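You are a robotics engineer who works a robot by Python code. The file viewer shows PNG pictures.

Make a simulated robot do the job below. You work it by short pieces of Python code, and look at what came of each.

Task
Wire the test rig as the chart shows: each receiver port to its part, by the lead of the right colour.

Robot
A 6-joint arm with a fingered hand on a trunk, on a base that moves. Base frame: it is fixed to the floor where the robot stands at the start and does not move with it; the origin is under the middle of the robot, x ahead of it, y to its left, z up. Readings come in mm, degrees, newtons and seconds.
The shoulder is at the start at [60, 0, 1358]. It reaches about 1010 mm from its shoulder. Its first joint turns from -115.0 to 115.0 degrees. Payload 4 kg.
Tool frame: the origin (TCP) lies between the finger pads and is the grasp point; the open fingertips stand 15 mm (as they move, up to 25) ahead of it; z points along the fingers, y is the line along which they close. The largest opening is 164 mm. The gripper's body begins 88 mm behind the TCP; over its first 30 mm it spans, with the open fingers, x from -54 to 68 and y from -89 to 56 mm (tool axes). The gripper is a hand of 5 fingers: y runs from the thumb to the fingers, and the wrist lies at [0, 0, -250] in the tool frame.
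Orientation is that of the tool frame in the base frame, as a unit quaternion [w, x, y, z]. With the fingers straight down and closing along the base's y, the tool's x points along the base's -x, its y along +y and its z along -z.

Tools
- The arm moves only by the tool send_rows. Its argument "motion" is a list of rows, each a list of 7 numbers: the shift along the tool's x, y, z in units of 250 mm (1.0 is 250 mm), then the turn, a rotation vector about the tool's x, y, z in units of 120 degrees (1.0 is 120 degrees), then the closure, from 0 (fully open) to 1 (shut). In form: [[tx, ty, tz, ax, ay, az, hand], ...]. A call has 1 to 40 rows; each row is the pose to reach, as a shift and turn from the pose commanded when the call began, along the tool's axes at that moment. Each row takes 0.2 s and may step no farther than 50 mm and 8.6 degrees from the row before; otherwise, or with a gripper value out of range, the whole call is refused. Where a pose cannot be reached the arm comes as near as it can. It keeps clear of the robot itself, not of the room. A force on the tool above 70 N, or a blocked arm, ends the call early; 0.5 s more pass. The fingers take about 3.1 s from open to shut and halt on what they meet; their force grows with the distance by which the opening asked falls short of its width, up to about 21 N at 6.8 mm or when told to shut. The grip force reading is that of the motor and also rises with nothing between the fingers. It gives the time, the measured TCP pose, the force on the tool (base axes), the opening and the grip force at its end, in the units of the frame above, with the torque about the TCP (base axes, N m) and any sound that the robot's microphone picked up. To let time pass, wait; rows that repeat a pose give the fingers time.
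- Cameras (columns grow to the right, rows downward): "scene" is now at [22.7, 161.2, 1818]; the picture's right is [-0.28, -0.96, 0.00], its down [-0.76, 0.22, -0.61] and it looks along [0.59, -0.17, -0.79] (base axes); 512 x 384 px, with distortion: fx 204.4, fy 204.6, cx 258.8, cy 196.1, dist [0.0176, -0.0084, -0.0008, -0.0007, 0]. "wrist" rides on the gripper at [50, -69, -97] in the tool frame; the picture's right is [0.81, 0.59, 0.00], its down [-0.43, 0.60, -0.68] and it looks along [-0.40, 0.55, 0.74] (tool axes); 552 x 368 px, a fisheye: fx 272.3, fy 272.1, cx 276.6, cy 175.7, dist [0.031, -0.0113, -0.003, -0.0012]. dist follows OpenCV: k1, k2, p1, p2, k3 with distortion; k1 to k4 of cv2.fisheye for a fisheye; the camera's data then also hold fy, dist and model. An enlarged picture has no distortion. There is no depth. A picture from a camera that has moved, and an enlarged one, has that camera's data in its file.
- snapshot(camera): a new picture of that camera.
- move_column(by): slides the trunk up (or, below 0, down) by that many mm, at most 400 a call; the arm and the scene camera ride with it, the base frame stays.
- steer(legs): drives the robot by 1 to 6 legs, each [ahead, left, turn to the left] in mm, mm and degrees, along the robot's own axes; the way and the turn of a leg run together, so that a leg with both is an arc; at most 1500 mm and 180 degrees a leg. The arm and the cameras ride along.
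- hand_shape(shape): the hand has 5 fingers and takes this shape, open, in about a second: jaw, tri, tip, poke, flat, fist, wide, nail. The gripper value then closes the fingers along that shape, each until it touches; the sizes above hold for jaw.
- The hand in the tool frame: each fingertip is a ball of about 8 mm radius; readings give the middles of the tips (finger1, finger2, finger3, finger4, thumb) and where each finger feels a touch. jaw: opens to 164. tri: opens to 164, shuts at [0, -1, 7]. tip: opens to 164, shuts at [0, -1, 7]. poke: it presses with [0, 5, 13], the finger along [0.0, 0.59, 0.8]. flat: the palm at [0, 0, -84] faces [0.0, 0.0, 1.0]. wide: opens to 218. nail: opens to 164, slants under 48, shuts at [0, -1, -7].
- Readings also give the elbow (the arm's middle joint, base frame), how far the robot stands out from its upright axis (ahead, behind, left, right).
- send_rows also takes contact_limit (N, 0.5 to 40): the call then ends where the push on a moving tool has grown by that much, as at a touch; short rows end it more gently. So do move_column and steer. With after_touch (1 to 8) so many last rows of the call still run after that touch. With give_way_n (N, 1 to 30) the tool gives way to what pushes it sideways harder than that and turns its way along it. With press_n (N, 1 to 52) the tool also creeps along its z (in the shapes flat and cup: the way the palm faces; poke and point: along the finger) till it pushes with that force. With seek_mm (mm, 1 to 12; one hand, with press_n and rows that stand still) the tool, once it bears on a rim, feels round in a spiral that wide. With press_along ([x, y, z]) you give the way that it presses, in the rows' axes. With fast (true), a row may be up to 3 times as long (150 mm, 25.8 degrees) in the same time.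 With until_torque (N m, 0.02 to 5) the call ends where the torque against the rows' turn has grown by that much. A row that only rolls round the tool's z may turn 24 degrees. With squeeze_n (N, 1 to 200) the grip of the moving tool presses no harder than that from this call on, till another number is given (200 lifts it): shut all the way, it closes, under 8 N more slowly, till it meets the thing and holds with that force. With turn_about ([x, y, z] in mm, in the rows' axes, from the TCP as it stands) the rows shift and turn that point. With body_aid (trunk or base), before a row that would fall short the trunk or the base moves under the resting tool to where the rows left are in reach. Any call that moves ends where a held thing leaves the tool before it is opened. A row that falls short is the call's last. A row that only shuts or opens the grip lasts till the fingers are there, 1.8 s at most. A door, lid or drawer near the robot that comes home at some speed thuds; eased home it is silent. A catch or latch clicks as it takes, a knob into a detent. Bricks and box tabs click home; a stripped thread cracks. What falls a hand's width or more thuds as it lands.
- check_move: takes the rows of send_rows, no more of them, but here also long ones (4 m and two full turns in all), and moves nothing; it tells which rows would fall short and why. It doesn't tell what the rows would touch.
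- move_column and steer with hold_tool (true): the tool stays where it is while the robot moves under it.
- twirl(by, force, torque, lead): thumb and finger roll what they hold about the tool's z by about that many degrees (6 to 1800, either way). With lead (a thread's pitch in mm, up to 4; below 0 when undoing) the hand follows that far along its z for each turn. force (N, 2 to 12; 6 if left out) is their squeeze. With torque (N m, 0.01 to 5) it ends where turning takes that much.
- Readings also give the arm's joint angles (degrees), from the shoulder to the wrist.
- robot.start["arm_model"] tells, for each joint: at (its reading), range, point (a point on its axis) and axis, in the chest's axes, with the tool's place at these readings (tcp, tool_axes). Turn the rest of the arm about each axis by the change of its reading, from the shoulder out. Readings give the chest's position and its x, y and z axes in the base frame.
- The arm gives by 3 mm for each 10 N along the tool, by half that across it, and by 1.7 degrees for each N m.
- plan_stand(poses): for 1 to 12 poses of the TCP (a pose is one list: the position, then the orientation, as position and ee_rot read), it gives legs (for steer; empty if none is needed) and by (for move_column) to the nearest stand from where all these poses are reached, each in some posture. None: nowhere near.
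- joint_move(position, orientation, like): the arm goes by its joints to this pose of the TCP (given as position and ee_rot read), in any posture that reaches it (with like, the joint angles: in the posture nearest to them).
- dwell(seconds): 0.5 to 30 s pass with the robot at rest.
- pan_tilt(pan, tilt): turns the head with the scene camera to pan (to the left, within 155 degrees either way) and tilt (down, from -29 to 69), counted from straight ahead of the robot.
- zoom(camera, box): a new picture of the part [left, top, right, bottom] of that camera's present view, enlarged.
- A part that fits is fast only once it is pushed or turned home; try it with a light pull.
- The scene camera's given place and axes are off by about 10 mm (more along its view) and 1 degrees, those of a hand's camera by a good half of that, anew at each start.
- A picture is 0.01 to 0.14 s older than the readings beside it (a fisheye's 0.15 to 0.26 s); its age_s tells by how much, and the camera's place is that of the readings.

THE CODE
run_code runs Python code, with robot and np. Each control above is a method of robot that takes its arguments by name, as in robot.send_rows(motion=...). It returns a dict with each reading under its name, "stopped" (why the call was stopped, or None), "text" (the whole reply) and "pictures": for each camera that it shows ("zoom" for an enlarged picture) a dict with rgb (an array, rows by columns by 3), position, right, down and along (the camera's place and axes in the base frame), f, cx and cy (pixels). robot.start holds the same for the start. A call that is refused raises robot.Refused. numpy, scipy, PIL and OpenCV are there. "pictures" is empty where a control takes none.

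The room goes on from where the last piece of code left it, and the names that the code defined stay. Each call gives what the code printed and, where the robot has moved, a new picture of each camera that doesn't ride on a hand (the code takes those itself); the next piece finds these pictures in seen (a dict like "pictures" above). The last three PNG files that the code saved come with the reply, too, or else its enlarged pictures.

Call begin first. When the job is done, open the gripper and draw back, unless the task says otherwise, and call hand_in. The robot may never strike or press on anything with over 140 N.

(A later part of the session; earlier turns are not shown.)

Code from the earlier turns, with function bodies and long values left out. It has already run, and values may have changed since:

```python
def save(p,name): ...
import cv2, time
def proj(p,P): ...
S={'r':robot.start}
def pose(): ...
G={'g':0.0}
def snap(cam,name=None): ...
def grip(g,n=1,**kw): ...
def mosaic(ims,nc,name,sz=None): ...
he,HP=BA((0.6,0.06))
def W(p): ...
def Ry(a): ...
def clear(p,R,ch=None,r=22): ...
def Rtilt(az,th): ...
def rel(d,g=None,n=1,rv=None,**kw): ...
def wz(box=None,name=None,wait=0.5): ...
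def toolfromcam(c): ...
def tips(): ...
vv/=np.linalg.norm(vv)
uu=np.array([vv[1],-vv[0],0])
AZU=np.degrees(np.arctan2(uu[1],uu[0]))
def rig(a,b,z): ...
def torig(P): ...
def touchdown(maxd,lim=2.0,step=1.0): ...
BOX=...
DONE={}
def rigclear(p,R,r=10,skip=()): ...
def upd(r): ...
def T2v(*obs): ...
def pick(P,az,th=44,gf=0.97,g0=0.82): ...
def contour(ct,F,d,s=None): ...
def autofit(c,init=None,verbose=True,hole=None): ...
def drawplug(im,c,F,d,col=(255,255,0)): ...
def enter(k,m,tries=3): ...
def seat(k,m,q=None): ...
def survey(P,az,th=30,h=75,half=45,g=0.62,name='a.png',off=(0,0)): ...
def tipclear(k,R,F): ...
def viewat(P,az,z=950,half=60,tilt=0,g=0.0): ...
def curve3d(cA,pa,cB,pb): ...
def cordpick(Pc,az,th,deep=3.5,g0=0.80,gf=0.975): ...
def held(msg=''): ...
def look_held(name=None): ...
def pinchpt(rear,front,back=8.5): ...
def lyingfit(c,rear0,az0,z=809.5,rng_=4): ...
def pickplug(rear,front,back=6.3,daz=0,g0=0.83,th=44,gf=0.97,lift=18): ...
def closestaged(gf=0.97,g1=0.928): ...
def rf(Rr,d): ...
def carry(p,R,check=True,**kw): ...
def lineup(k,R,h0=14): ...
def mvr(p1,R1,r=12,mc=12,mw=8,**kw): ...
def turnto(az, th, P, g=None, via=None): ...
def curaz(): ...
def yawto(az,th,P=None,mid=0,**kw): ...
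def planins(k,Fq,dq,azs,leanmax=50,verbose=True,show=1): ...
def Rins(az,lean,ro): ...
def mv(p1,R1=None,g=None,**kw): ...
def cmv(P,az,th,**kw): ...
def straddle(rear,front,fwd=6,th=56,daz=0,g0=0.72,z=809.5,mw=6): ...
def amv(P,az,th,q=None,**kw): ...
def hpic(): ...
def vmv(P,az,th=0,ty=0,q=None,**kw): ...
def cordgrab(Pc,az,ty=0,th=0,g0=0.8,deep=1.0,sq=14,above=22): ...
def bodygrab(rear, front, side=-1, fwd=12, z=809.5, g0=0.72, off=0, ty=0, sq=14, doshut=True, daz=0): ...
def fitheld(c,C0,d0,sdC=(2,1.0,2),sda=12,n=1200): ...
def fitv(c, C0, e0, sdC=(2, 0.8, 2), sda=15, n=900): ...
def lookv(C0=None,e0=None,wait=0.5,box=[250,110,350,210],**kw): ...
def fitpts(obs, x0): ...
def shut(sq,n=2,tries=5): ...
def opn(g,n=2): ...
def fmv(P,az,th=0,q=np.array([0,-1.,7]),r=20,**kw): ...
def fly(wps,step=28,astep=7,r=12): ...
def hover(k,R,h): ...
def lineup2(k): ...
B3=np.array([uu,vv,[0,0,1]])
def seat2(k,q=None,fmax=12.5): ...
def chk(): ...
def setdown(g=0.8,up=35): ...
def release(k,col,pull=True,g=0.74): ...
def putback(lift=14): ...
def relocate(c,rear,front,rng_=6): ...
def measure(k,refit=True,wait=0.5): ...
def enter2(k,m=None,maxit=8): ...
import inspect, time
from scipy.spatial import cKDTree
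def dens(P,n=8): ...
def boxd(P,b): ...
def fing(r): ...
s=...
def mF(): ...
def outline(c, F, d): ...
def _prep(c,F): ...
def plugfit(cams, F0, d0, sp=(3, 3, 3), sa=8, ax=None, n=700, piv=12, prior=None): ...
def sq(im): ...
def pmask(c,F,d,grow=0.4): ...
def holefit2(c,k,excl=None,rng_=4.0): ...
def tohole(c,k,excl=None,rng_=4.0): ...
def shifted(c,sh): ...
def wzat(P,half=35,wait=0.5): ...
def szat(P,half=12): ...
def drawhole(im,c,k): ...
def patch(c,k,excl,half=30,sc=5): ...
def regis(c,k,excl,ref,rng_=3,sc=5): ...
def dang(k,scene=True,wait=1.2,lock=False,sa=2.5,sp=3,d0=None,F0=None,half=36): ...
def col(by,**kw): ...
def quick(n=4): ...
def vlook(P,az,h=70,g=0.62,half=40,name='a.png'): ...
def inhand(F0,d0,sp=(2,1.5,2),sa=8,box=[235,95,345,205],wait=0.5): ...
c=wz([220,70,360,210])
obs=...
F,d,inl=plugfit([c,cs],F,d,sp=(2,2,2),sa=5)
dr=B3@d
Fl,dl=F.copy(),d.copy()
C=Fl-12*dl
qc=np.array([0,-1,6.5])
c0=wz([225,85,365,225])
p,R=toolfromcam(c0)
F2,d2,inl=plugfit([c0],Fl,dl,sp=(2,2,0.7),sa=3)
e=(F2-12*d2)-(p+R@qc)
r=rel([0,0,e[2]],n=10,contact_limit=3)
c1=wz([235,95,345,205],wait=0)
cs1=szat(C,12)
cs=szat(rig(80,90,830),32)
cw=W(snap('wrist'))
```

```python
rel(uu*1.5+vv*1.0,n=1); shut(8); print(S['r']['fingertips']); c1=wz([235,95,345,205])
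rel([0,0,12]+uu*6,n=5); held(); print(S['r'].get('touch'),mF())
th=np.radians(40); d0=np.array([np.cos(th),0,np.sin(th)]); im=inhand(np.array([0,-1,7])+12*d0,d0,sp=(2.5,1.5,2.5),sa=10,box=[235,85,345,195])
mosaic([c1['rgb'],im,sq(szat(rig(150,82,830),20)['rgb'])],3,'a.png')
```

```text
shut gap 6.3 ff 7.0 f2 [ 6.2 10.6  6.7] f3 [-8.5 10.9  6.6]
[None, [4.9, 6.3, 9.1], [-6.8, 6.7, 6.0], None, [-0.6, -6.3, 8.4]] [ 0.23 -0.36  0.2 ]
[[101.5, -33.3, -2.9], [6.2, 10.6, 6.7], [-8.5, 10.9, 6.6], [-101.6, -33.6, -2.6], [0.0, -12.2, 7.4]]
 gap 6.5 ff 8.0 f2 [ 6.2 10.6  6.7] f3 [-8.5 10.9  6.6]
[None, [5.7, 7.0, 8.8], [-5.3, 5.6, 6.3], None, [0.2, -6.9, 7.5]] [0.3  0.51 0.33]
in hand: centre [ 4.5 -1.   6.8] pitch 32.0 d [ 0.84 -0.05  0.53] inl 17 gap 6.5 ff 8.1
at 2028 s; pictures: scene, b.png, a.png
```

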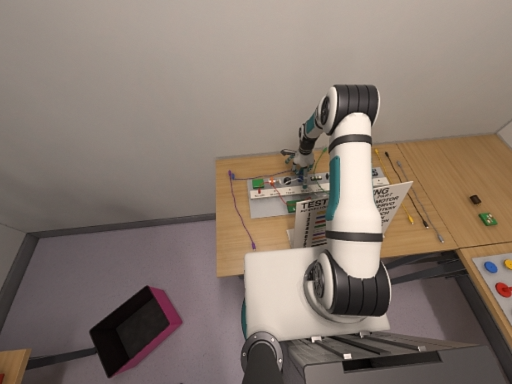

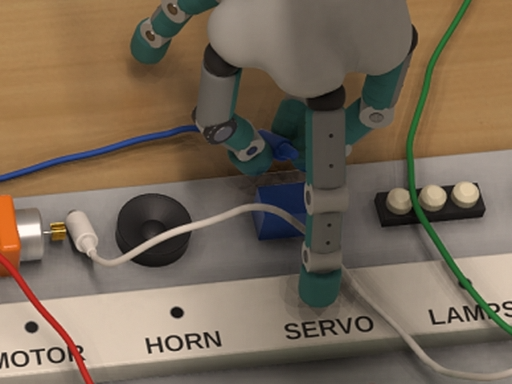

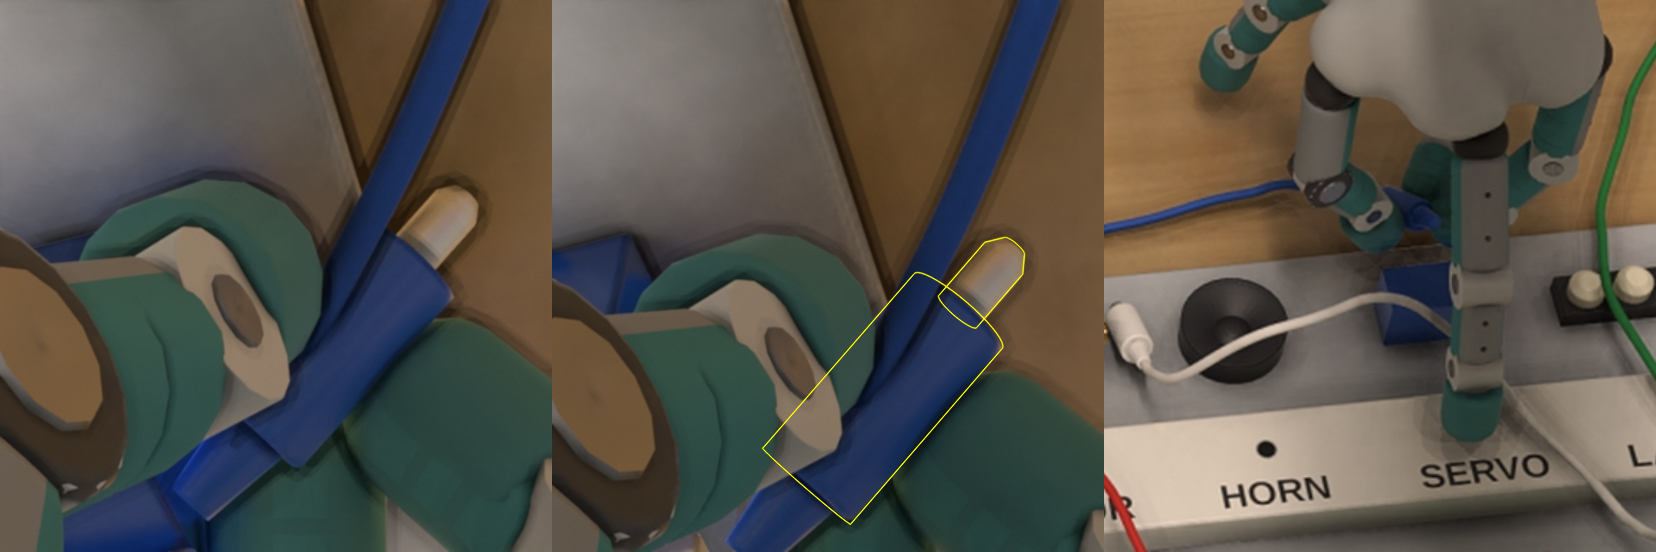

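```python
rel([0,0,90]+uu*15,n=8); cs0=szat(rig(110,130,840),30); held()
vmv(rig(240,140,915),108,0,0,qc,step=15); vmv(rig(240,170,880),35,0,0,qc,step=15,astep=6); held()
vmv(rig(240,170,828),35,0,0,qc,step=10); s=touchdown(12,2.0); print(s,torig(tips()).round(0))
opn(0.72); rel([0,0,70],n=4); cs=szat(rig(170,190,820),45)
mosaic([cs0['rgb'],cs['rgb']],2,'a.png')
```

```text
gap 6.5 ff 8.2 f2 [ 6.2 10.6  6.7] f3 [-8.5 10.9  6.6]
Traceback (most recent call last):
  File "code303", line 3, in <module>
    vmv(rig(240,140,915),108,0,0,qc,step=15); vmv(rig(240,170,880),35,0,0,qc,step=15,astep=6); held()
                                              ~~~^^^^^^^^^^^^^^^^^^^^^^^^^^^^^^^^^^^^^^^^^^^^
  File "code196", line 3, in vmv
    R=Rtilt(AZU+az,th)@Ry(ty); kw.setdefault('step',30); kw.setdefault('astep',7); return mv(np.array(P)-R@(QV if q is None else q),R,**kw)
                                                                                          ~~^^^^^^^^^^^^^^^^^^^^^^^^^^^^^^^^^^^^^^^^^^^^^^^
  File "code166", line 4, in mv
    r=_mv0(p1,R1,g,**kw); p,R=pose(); e=np.linalg.norm(p-p1); ea=np.degrees(Rot.from_matrix(R.T@R1).magnitude())
  File "code28", line 15, in mv
    if c is None or c['m']<1.5 or c['chart']<mc or c['wall']<mw or c['table']<mt: raise RuntimeError(f'unsafe path {c}')
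                                                                                  ^^^^^^^^^^^^^^^^^^^^^^^^^^^^^^^^^^^^^^
RuntimeError: unsafe path {'m': 27.4, 'chart': 178.0, 'wall': 7.0, 'table': 71.5}
at 2032 s; pictures: scene, b.png
```

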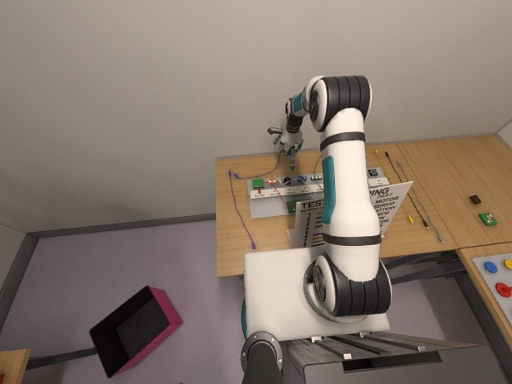

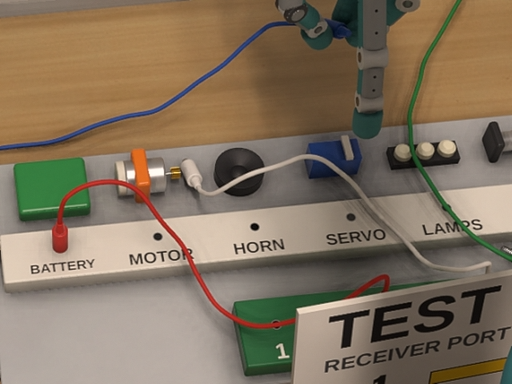

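```python
vmv(rig(222,150,915),108,0,0,qc,step=15); vmv(rig(222,150,890),35,0,0,qc,step=15,astep=6); held()
vmv(rig(228,150,828),35,0,0,qc,step=10); s=touchdown(12,2.0); print(s,torig(tips()).round(0))
opn(0.72); rel([0,0,80],n=4); cs=szat(rig(170,190,820),45); c=wz([170,40,390,260],'a.png')
```

```text
gap 6.5 ff 8.1 f2 [ 6.2 10.6  6.7] f3 [-8.5 10.9  6.6]
None [[302.  94. 819.]
 [222. 139. 817.]
 [214. 150. 817.]
 [201. 240. 818.]
 [238. 157. 816.]]
at 2046 s; pictures: scene, b.png, a.png
```

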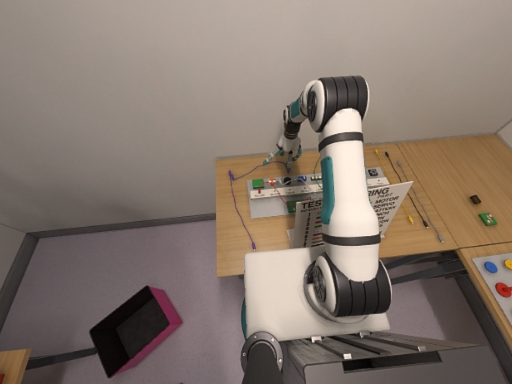

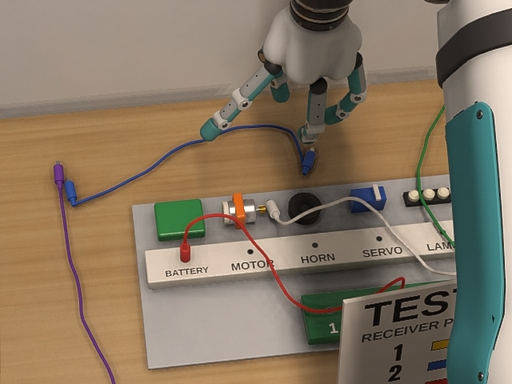

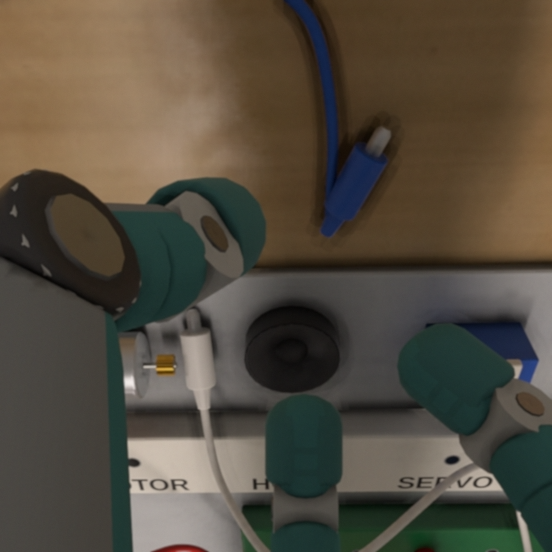

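```python
rel([0,0,130],n=4); upd(robot.hand_shape(shape='jaw')); G['g']=0.0
Pw=rig(70,100,860)
cA=viewat(Pw,60,z=1040,half=105,tilt=10)
cB=viewat(Pw,170,z=1040,half=105,tilt=5)
mosaic([cA['rgb'],cB['rgb']],2,'a.png'); print(torig(cA['position']),torig(cB['position']))
cs=szat(rig(70,100,850),36)
```

```text
[ 159.49  148.44 1151.95] [ -22.35  188.98 1147.37]
at 2059 s; pictures: scene, a.png, b.png
```

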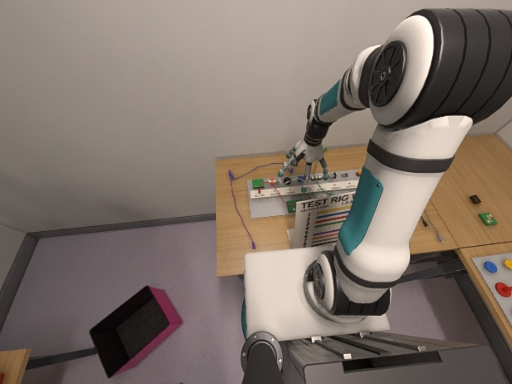

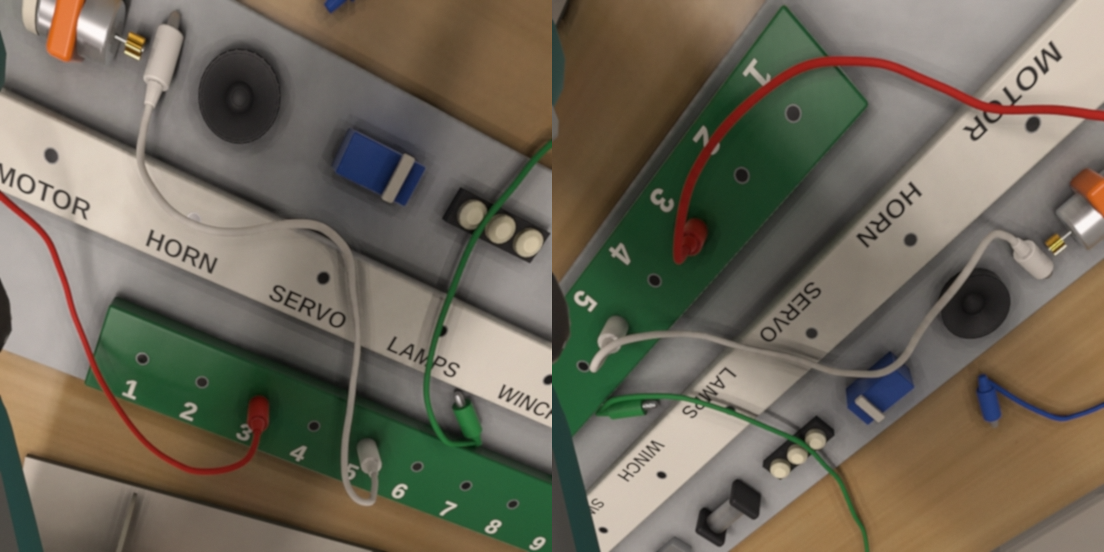

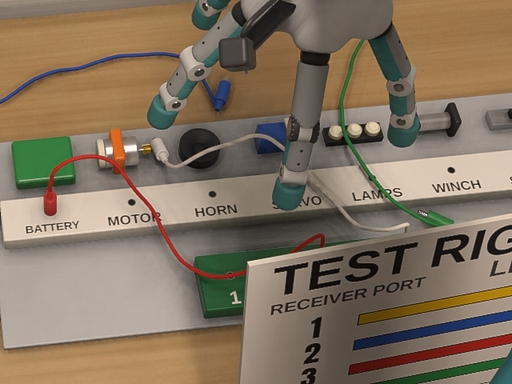

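```python
wb=[(465,238),(446,235),(428,250),(410,282),(385,312),(365,342),(345,366),(320,374),(290,371),(250,358),(210,349),(170,339),(130,335),(90,338),(62,346),(47,358),(42,368)]
WHc=curve3d(cA,[(150,104),(143,135),(142,170),(160,202),(190,222),(230,231),(270,226),(305,225),(335,236),(350,265),(356,310),(357,350),(352,400),(346,450),(349,485),(365,502)],cB,wb); print(WHc.round(1))
rb=[(550,115),(500,110),(440,106),(400,92),(350,72),(300,61),(260,66),(220,85),(180,118),(152,155),(136,195),(129,235),(128,260)]
RDc=curve3d(cA,[(5,198),(40,228),(65,280),(82,335),(105,385),(135,430),(170,460),(205,470),(240,463),(257,440)],cB,rb); print(RDc.round(1))
print(T2v((cA,172,14),(cB,497,277)))
```

```text
[[127.5 189.9 822.3   0. ]
 [115.7 186.8 838.5   0. ]
 [104.6 180.5 857.1   0. ]
 [ 99.3 167.2 877.1   0. ]
 [ 99.2 152.2 887.3   0.1]
 [103.  135.4 889.    0.1]
 [110.2 119.8 881.4   0.1]
 [115.1 104.4 871.1   0.1]
 [113.7  86.4 854.4   0.1]
 [101.2  68.7 837.4   0. ]
 [ 78.5  50.7 826.8   0.1]
 [ 57.2  38.2 825.7   0.1]
 [ 33.1  30.5 840.4   0.1]
 [ 13.7  27.5 865.3   0. ]
 [  2.5  21.9 881.8   0. ]
 [  0.4  12.  889.5   0. ]]
[[ 73.1 230.3 874.7   0.1]
 [ 60.8 217.4 856.7   0. ]
 [ 35.2 202.7 842.    0. ]
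 [  7.6 186.6 839.2   0.1]
 [-10.  165.4 851.7   0.1]
 [-18.4 141.4 871.9   0.1]
 [-18.  119.2 888.3   0. ]
 [-11.  101.5 896.4   0.1]
 [ -2.2  85.5 892.1   0.1]
 [ -1.2  76.1 864.5   0. ]]
(array([164.74, 191.97, 813.99]), array([1.3, 1.3]))
at 2059 s; pictures: none, as the robot has not moved
```

```python
qr=np.array([0,0,7.]); Pt=rig(117,187,837)
print(clear(Pt-Rtilt(AZU+35,0)@qr,Rtilt(AZU+35,0),r=19),rigclear(Pt-Rtilt(AZU+35,0)@qr,Rtilt(AZU+35,0),19))
opn(0.85); yawto(35,0,Pt+[0,0,130]); vmv(Pt+[0,0,62],35,0,0,qr)
c0=wz([215,65,375,225]); p,R=toolfromcam(c0); e=Pt-(p+R@qr); print(B3@e)
rel([e[0],e[1],-38],n=8); c1=wz([215,65,375,225]); print(S['r'].get('touch'),mF())
im=c0['rgb'].copy()
for w in WHc[:7]: cv2.circle(im,tuple(proj(c0,rig(*w[:3])).astype(int).tolist()),3,(255,0,0),1)
mosaic([im,c1['rgb']],2,'a.png'); cs=szat(Pt+[0,0,20],16)
```

```text
{'q': array([ -3.,  51., 103.,   0.,  26., 146.]), 'm': 25.6, 'chart': 166.0, 'wall': 129.0, 'table': 29.0} [(-8.0, 'motor', 24), (3.0, 'rail', 12), (9.2, 'horn', 0)]
[ -0.12   1.29 -60.04]
None [ 0.31 -0.15 -0.31]
at 2075 s; pictures: scene, a.png, b.png
```

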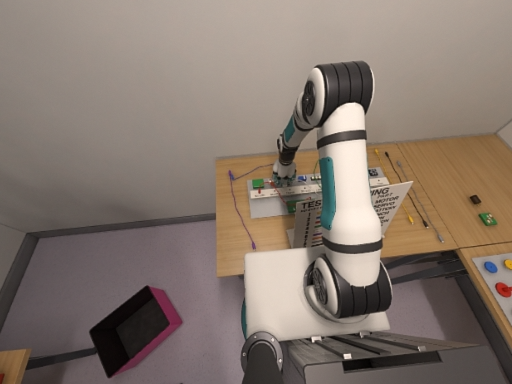

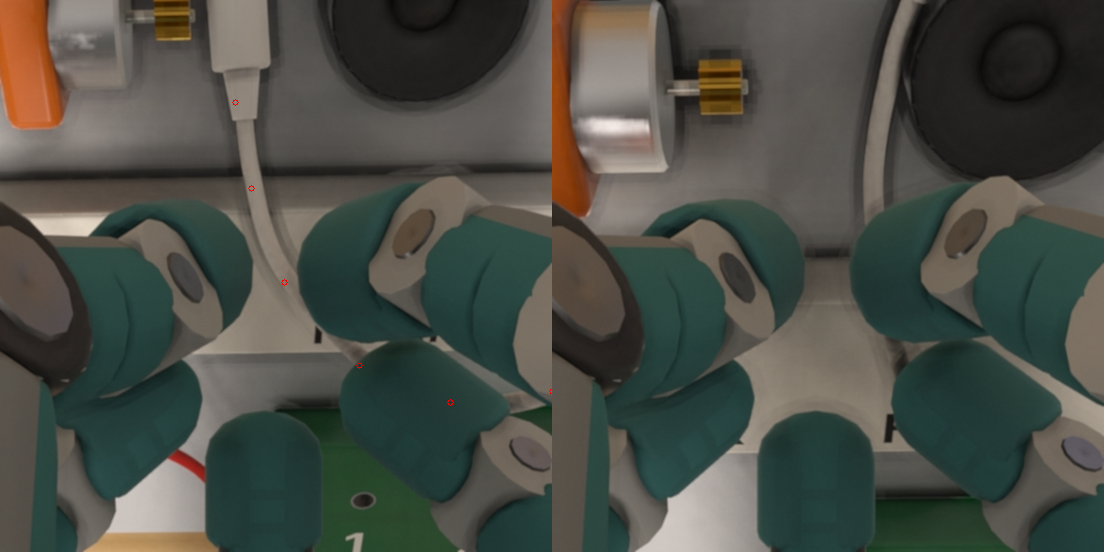

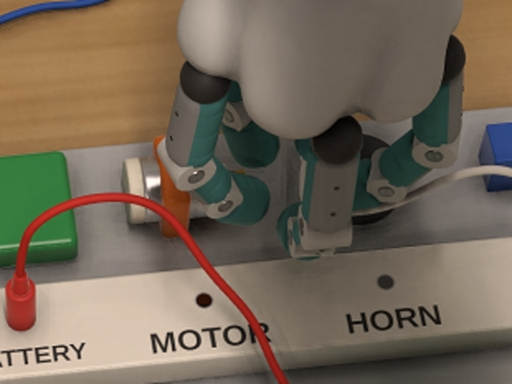

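```python
rel([0,0,150],n=8)
Pw=rig(130,130,835)
cA=viewat(Pw,50,z=1010,half=105,tilt=5)
cB=viewat(Pw,160,z=1010,half=105,tilt=0)
mosaic([cA['rgb'],cB['rgb']],2,'a.png'); print(torig(cA['position']),torig(cB['position']))
cs=szat(rig(120,120,840),36)
```

```text
[ 251.37  164.89 1114.46] [  37.26  255.28 1107.88]
at 2083 s; pictures: scene, a.png, b.png
```

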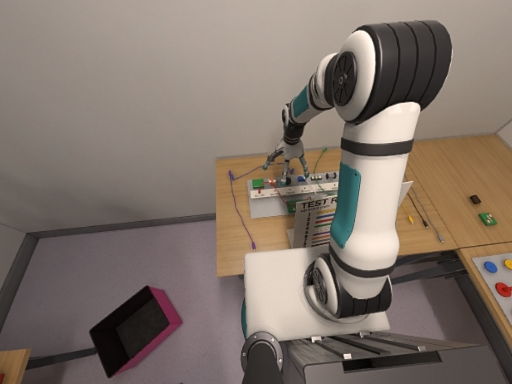

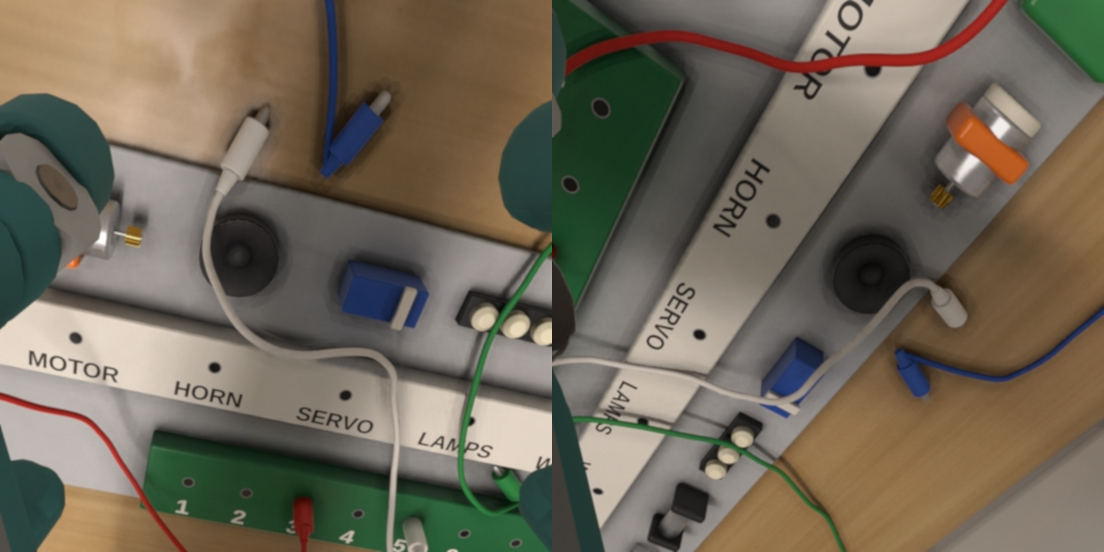

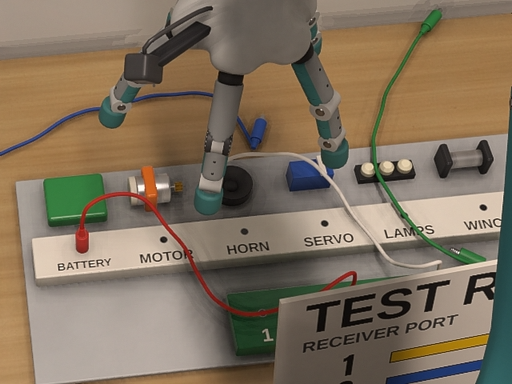

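```python
wb=[(384,290),(370,283),(353,290),(335,310),(315,330),(295,348),(275,368),(258,390),(240,402),(210,401),(175,390),(140,376),(100,367),(60,359),(20,360),(0,366)]
WHc=curve3d(cA,[(220,194),(211,220),(207,250),(212,280),(228,312),(250,338),(280,353),(315,356),(350,352),(380,358),(394,385),(396,430),(393,480),(391,530)],cB,wb); print(WHc.round(1))
obs=[(cA,221,192,-33),(cA,231,170,-24),(cA,257,123,0),(cA,266,106,9),(cB,383,289,-33),(cB,391,299,-24),(cB,404,318,0)]
Fw,dw=fitpts(obs,np.r_[rig(205,160,810),np.radians(AZU-10),0.2])
EJ=np.array([[0.95,-0.31],[0.59,0.81],[-0.59,0.81],[-0.95,-0.31],[0,-1]])
def jawsph(r,rt=7):
    L=[]
    for e in EJ:
        for rr_,zz,ra in [(r,6.5,rt),(r+4,-1,8),(r+8,-9,8),(r+13,-18,9),(r+20,-28,9),(r+26-0.15*r,-36,10),(r+31-0.3*r,-46,11),(0.3*r+48,-58,11),(52,-70,11)]: L.append([e[0]*rr_,e[1]*rr_,zz,ra])
    return np.array(L+[[50,-69,-105,24],[0,0,-110,54]])
BX=dict(BOX); BX['servo']=(135.5,157,57.5,98,829); BX['bar']=(134,159,61.5,68,838); BX['motor']=(127,165,205,260,846); BX['pinion']=(140,152,188,205,833); BX['table']=(-300,345,-900,521,803)
def hardclear(P,ra):
    B=dict(BX)
    for k_ in DONE:
        a,b,_=torig(HP[k_]); B['plug'+k_]=(a-6,a+6,b-6,b+6,858)
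    return min(min((boxd(P,b)-ra).min() for b in B.values()),(352-P[:,0]-ra).min())
def ringplan(cord,others=(),srange=(8,60),r=26,n=2500,thmax=50,azs=(25,335),seed=0,show=6,ws=0.04):
    # cord: rig-frame polyline that starts at the free plug's neck
    C=dens(cord,12); sl=np.r_[0,np.cumsum(np.linalg.norm(np.diff(C,axis=0),axis=1))]; T=cKDTree(C); TO=cKDTree(np.vstack([dens(o,10) for o in others])) if len(others) else None
    rg=np.random.default_rng(seed); out=[]
    def ev(x):
        s,az,th,ty=x; P0=np.array([np.interp(s,sl,C[:,i]) for i in range(3)]); t=np.array([np.interp(s-7,sl,C[:,i])-np.interp(s+7,sl,C[:,i]) for i in range(3)]); t/=np.linalg.norm(t)
        R=B3@Rtilt(AZU+az,th)@Ry(ty); ang=np.degrees(np.arccos((R.T@t)[2])); p=P0-R@[0,0,6.5]; cc=[];hh=[];oo=[99]
        for rr_,bk in ((r,0),(r,8),(r,16),(r,25),(r,35),(r,48),(r,62),(r,80),((r+13)/2,0),(14,0)):
            h=jawsph(rr_); P=h[:,:3]@R.T+p-R[:,2]*bk; ra=h[:,3]; cc.append((T.query(P)[0]-ra-2.25).min()+(0 if rr_==r else 2.0 if rr_>14 else 4.5))
            if bk<20: hh.append(hardclear(P,ra))
            if TO is not None: oo.append((TO.query(P)[0]-ra-2.25).min())
        sc=min(min(cc),min(hh)-1,min(oo),8)-max(0,ang-35)*0.2-ws*s-0.02*np.hypot(th,ty)
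        return sc,s,az,th,ty,ang,min(cc),min(hh),min(oo),*P0
    lo=np.array([srange[0],azs[0],-thmax,-thmax*0.7]); hi=np.array([srange[1],azs[1],thmax,thmax*0.7])
    out=sorted((ev(rg.uniform(lo,hi)) for i in range(n)),key=lambda o:-o[0])[:12]; res=[]
    for o in out:
        for it in range(60):
            o2=ev(np.clip(np.array(o[1:5])+rg.normal(size=4)*[3,5,4,4],lo,hi))
            if o2[0]>o[0]: o=o2
        R=Rtilt(AZU+o[2],o[3])@Ry(o[4]); cl=clear(rig(*o[9:12])-R@qr,R,r=r)
        if cl and cl['m']>6 and cl['chart']>25 and cl['wall']>12: res.append((*o,cl['m'],cl['chart']))
    res.sort(key=lambda o:-o[0]); print('score s az th ty | angle cord hard other | point | m chart'); print(np.round(res[:show],1)); return res
nk=torig(Fw-33*dw); cordW=np.vstack([nk,WHc[1:,:3]]); plugW=np.array([torig(Fw+9*dw),torig(Fw-24*dw)])
t0=time.time(); res=ringplan(cordW,[RDc[:,:3],plugW+[0,0,3]],srange=(10,50)); print(time.time()-t0)
```

```text
[[173.6 164.9 819.    0. ]
 [164.2 166.6 829.9   0. ]
 [154.8 165.7 843.7   0.1]
 [147.5 161.  858.8   0. ]
 [140.5 151.6 872.5   0. ]
 [134.9 140.3 881.1   0. ]
 [132.7 126.3 884.4   0.1]
 [133.7 110.7 881.9   0. ]
 [133.8  93.1 870.7   0.1]
 [125.1  72.1 852.    0.1]
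 [100.4  50.7 829.8   0. ]
 [ 67.9  35.3 823.4   0.1]
 [ 38.3  27.4 833.5   0.1]
 [ 26.3  32.5 861.    4.8]]
front [204.93 155.19 808.88] centre [194.63 158.98 813.75] tip [212.65 152.34 805.24] neck [176.61 165.61 822.26] az -20.204348374406056 pitch 23.90473683318 res 0.74
score s az th ty | angle cord hard other | point | m chart
[[  4.7  38.4 156.9 -20.5  19.3   5.8   6.8  10.9  30.9 151.8 163.8 849.8  31.2  99. ]
 [  4.4  39.3 226.9 -24.   -8.1   5.4   6.4  12.5  30.  151.4 163.5 850.6  20.3 111. ]
 [  4.4  35.4 158.3 -21.8  16.6   5.7   6.3   8.4  28.3 153.1 164.6 847.2  31.2 101. ]
 [  4.3  40.9  54.6  -4.1   2.5  33.1   6.   11.4  23.7 150.8 163.1 852.   38.  192. ]
 [  4.1  42.9 279.8  11.4  -5.   33.1   6.1  10.5  27.7 150.  162.5 853.7  44.1 172. ]
 [  4.1  44.1 201.5   0.4  -3.   32.7   6.   14.8  26.6 149.5 162.2 854.7  49.1 190. ]]
9.054039478302002
at 2083 s; pictures: none, as the robot has not moved
```

```python
def ringdown(o,r=26,gf=0.95,back=85,close=True):
    s,az,th,ty=o[1:5]; Pt=rig(*o[9:12]); R=Rtilt(AZU+az,th)@Ry(ty); q=np.array([0,0,6.5]); z=R[:,2]
    opn((90-r)/83); top=Pt-z*back
    if abs(curaz()-az%360)>50: yawto(az,0,np.r_[top[:2],max(top[2]+40,pose()[0][2])])
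    mv(top-R@q,R); c0=wz([200,50,400,250]); p,R_=toolfromcam(c0); e=(top-(p+R_@q))*0.7; print('corr',B3@e)
    rel(e+z*(back-30),n=6); r_=rel(z*30,n=8,contact_limit=3); c1=wz([215,65,375,225]); print(r_['stopped'],S['r'].get('touch'),mF())
    ims=[c0['rgb'],c1['rgb']]
    if close:
        for g in np.linspace(G['g'],gf,4)[1:]: grip(float(g),1)
        c2=wz([215,65,375,225]); ims.append(c2['rgb']); print(S['r']['finger_gap'],S['r']['finger_force'],S['r']['fingertips'],S['r'].get('touch'))
    mosaic(ims,3,'a.png')
ringdown(res[3]); cs=szat(rig(150,160,850),16)
```

```text
corr [ 0.41 -0.23 -1.55]
None None [ 0.07  0.03 -0.13]
16.7 21.1 [[6.5, -2.3, 1.8], [4.2, 7.2, 1.2], [-5.1, 8.0, 1.9], [-7.6, -2.3, 2.1], [-0.1, -8.8, 2.2]] None
at 2100 s; pictures: scene, a.png, b.png
```

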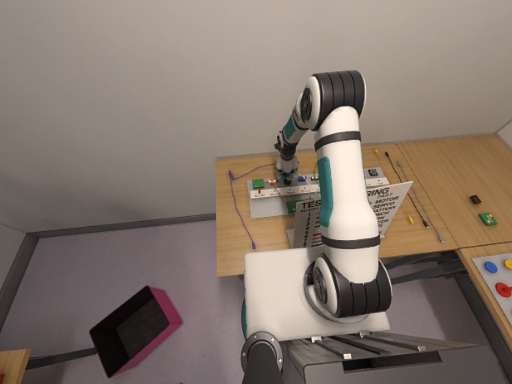

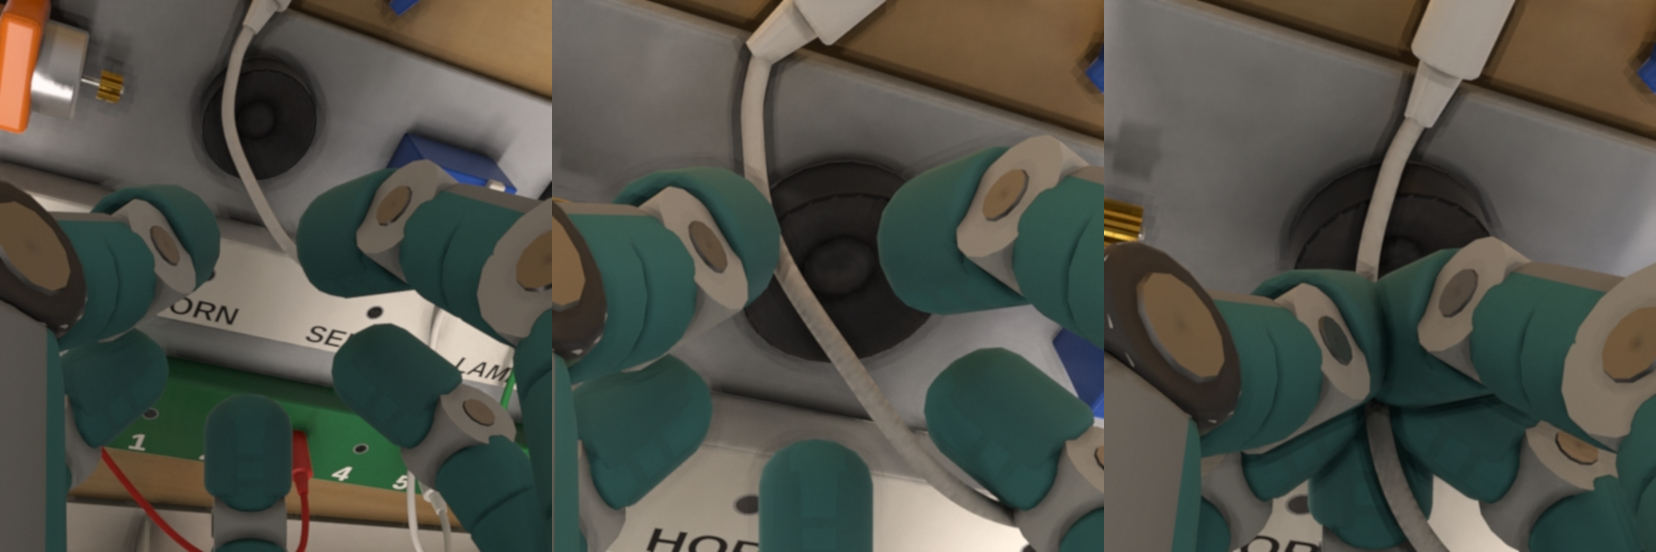

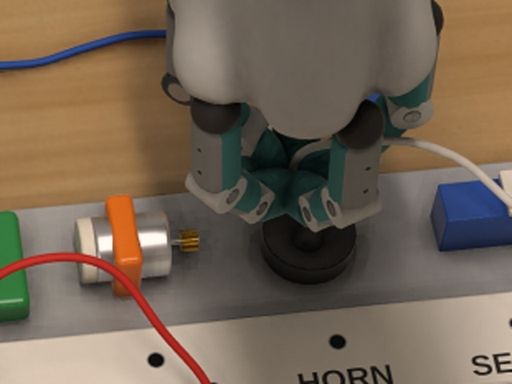

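```python
upd(robot.send_rows(motion=[[0,0,0,0,0,0,G['g']]]*2,squeeze_n=4)); held()
print('cord length',np.linalg.norm(np.diff(np.vstack([cordW[:-1],[[13.7,27.5,865],[2.5,22,882],[0.4,12,889],[0,0,875],[0,0,859]]]),axis=0),axis=1).sum())
A5=rig(0,0,859); ims=[]
vmv(rig(175,168,915),50,10,0,qr,step=10); ims.append(wz([215,45,365,195])['rgb'])
for D in (300,325,340):
    P=rig(D*np.cos(np.radians(45)),D*np.sin(np.radians(45)),915); vmv(P,45,30,0,qr,step=8,astep=4); f=mF(); print(round(np.linalg.norm(P-A5)),f,S['r']['finger_gap'],S['r']['finger_force'],S['r'].get('touch')); ims.append(wz([215,45,365,195],wait=0)['rgb'])
    if np.linalg.norm(f)>1.2: break
mosaic(ims,4,'a.png',(414,414)); cs=szat(rig(130,130,880),45)
```

```text
gap 15.6 ff 5.3 f2 [6.1 7.7 3.8] f3 [-5.6  8.1  2.9]
cord length 378.92869158314295
t 2102.0 pos [762.7, 286.2, 857.0] F [-0.3, 0.3, -0.5] gap 10.4 ff 4.4 J [-2.3, 52.1, 0.0, 97.1, -8.5, 31.1, 133.5] STOP stopped in row 1: the held thing left the tool; the commanded pose is now the measured one
305 [-0.57 -0.52  0.17] 8.6 0.1 None
330 [-0.56 -0.83 -0.46] 8.4 0.1 None
345 [-0.6   0.12 -0.28] 8.5 0.1 None
at 2110 s; pictures: scene, a.png, b.png
```

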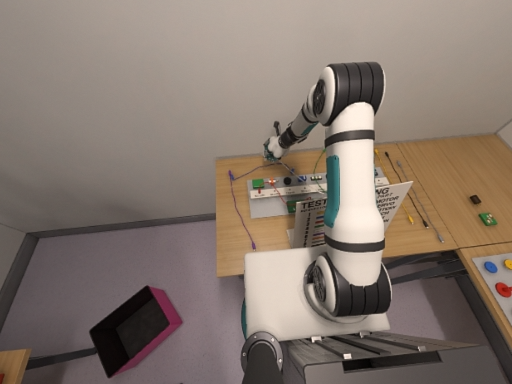

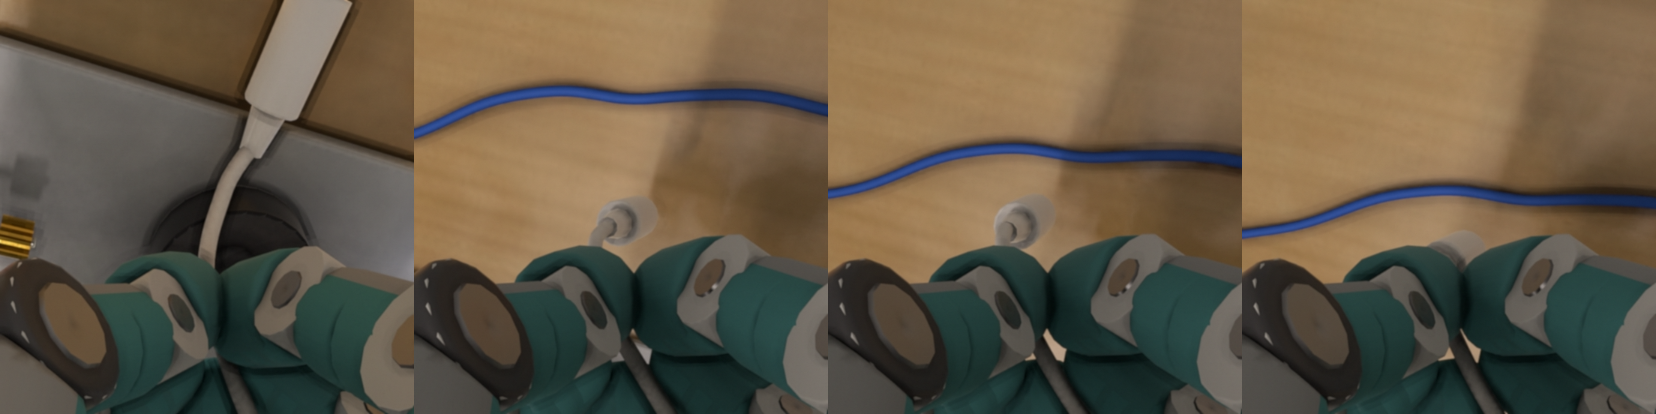

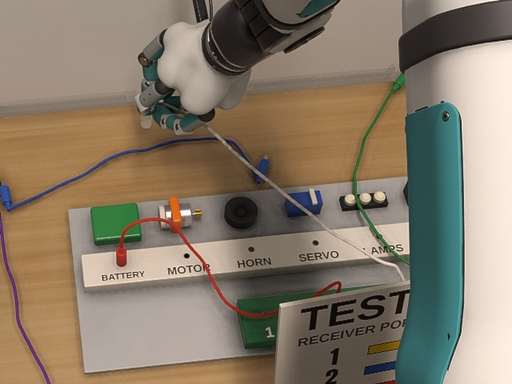

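```python
ims=[sq(szat(pose()[0]+[0,0,-15],12)['rgb'])]
for i in range(3):
    rel((uu+vv)/np.sqrt(2)*5,n=3); f=mF(); print(round(np.linalg.norm(pose()[0]+pose()[1]@qr-A5)),f,S['r']['finger_gap'],S['r']['finger_force'],S['r'].get('touch'))
    ims.append(sq(szat(pose()[0]+[0,0,-15],12)['rgb']))
    if np.linalg.norm(f)>1.3: break
ims.append(wz([235,95,345,205],wait=0)['rgb']); mosaic(ims,3,'a.png',(460,460))
```

```text
350 [-0.34 -0.37 -0.31] 8.6 0.1 None
355 [-0.18 -0.68 -0.33] 8.8 0.0 None
363 [-0.27 -0.57 -0.09] 8.2 0.1 None
at 2116 s; pictures: scene, b.png, a.png
```

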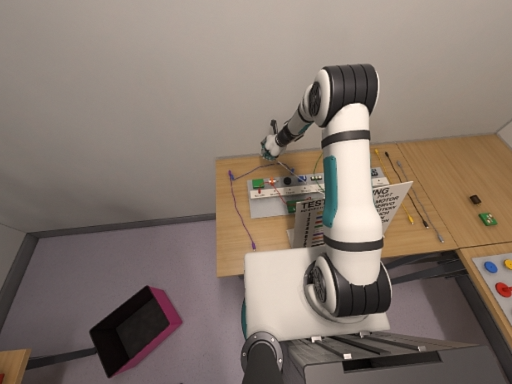

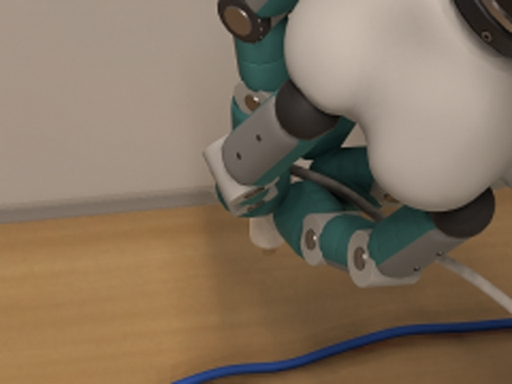

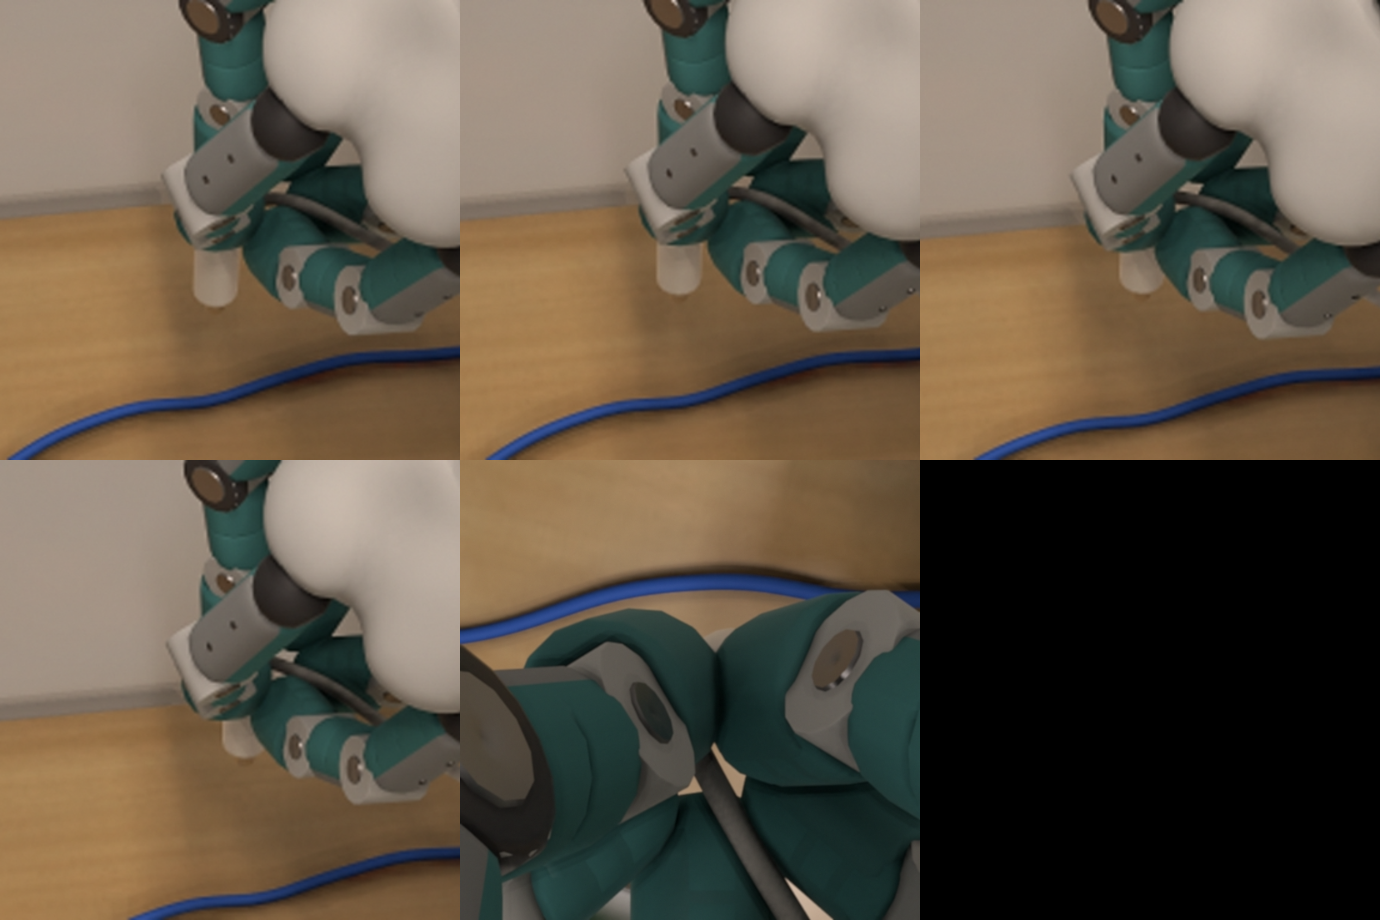

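```python
P=pose()[0]+pose()[1]@qr; vmv(P-(uu+vv)*2,45,15,0,qr,astep=4); ims=[]; ims2=[]
for i in range(4):
    rel((uu+vv)/np.sqrt(2)*4,n=3); f=mF(); print(round(np.linalg.norm(pose()[0]+pose()[1]@qr-A5)),f,S['r']['finger_gap'],S['r']['finger_force'],S['r'].get('touch'))
    ims.append(wz([245,115,335,205],wait=0)['rgb']); ims2.append(sq(szat(pose()[0]+[0,0,-15],12)['rgb']))
    if np.linalg.norm(f)>1.3: break
mosaic(ims+ims2,len(ims),'a.png',(400,400))
```

```text
362 [-0.78 -0.22 -0.01] 8.7 0.1 None
365 [-0.73 -1.04 -0.35] 8.8 0.0 None
at 2120 s; pictures: scene, b.png, a.png
```

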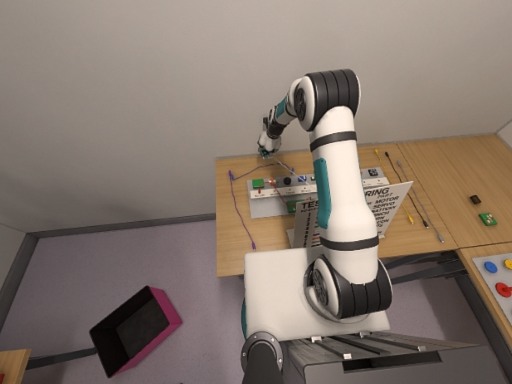

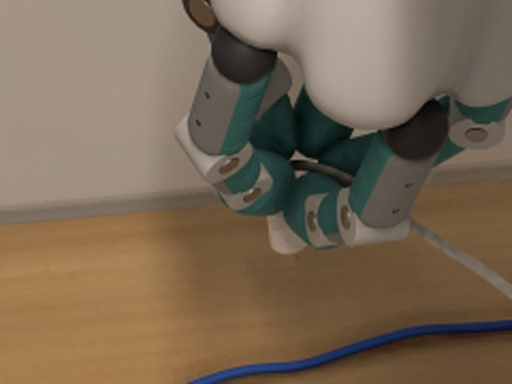

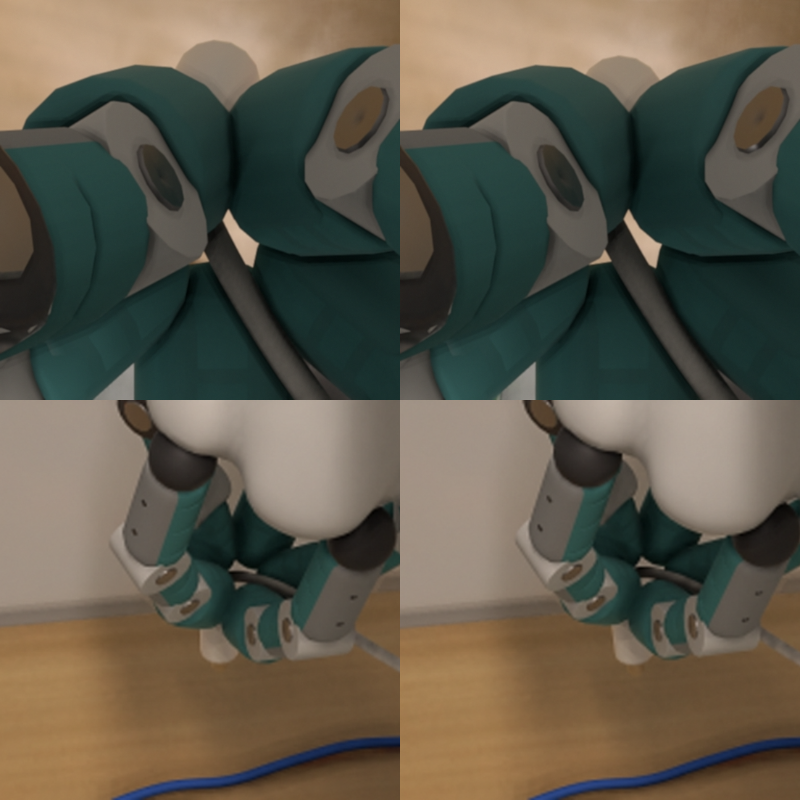

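```python
ims=[]; ims2=[]
def look2(box=[245,115,335,205]):
    ims.append(wz(box,wait=0)['rgb']); ims2.append(sq(szat(pose()[0]+[0,0,-15],12)['rgb']))
opn(0.92); f=mF(); print(f,S['r']['finger_gap'],S['r']['fingertips']); look2()
for i in range(3):
    rel((uu+vv)/np.sqrt(2)*4,n=3); f=mF(); print(round(np.linalg.norm(pose()[0]+pose()[1]@qr-A5)),f,S['r']['finger_gap'],S['r']['finger_force'],S['r'].get('touch')); look2()
    if np.linalg.norm(f)>1.3: break
mosaic(ims+ims2,len(ims),'a.png',(400,400))
```

```text
[-0.39 -0.49 -0.15] 12.2 [[13.9, -4.8, 6.1], [9.6, 11.2, 6.7], [-7.4, 10.7, 7.8], [-14.1, -3.7, 6.6], [0.3, -13.9, 6.9]]
369 [-0.07 -0.45 -0.22] 12.5 0.1 None
373 [-0.34 -0.51 -0.16] 12.7 0.1 None
376 [-0.67 -0.85  0.22] 12.7 0.0 None
at 2125 s; pictures: scene, b.png, a.png
```

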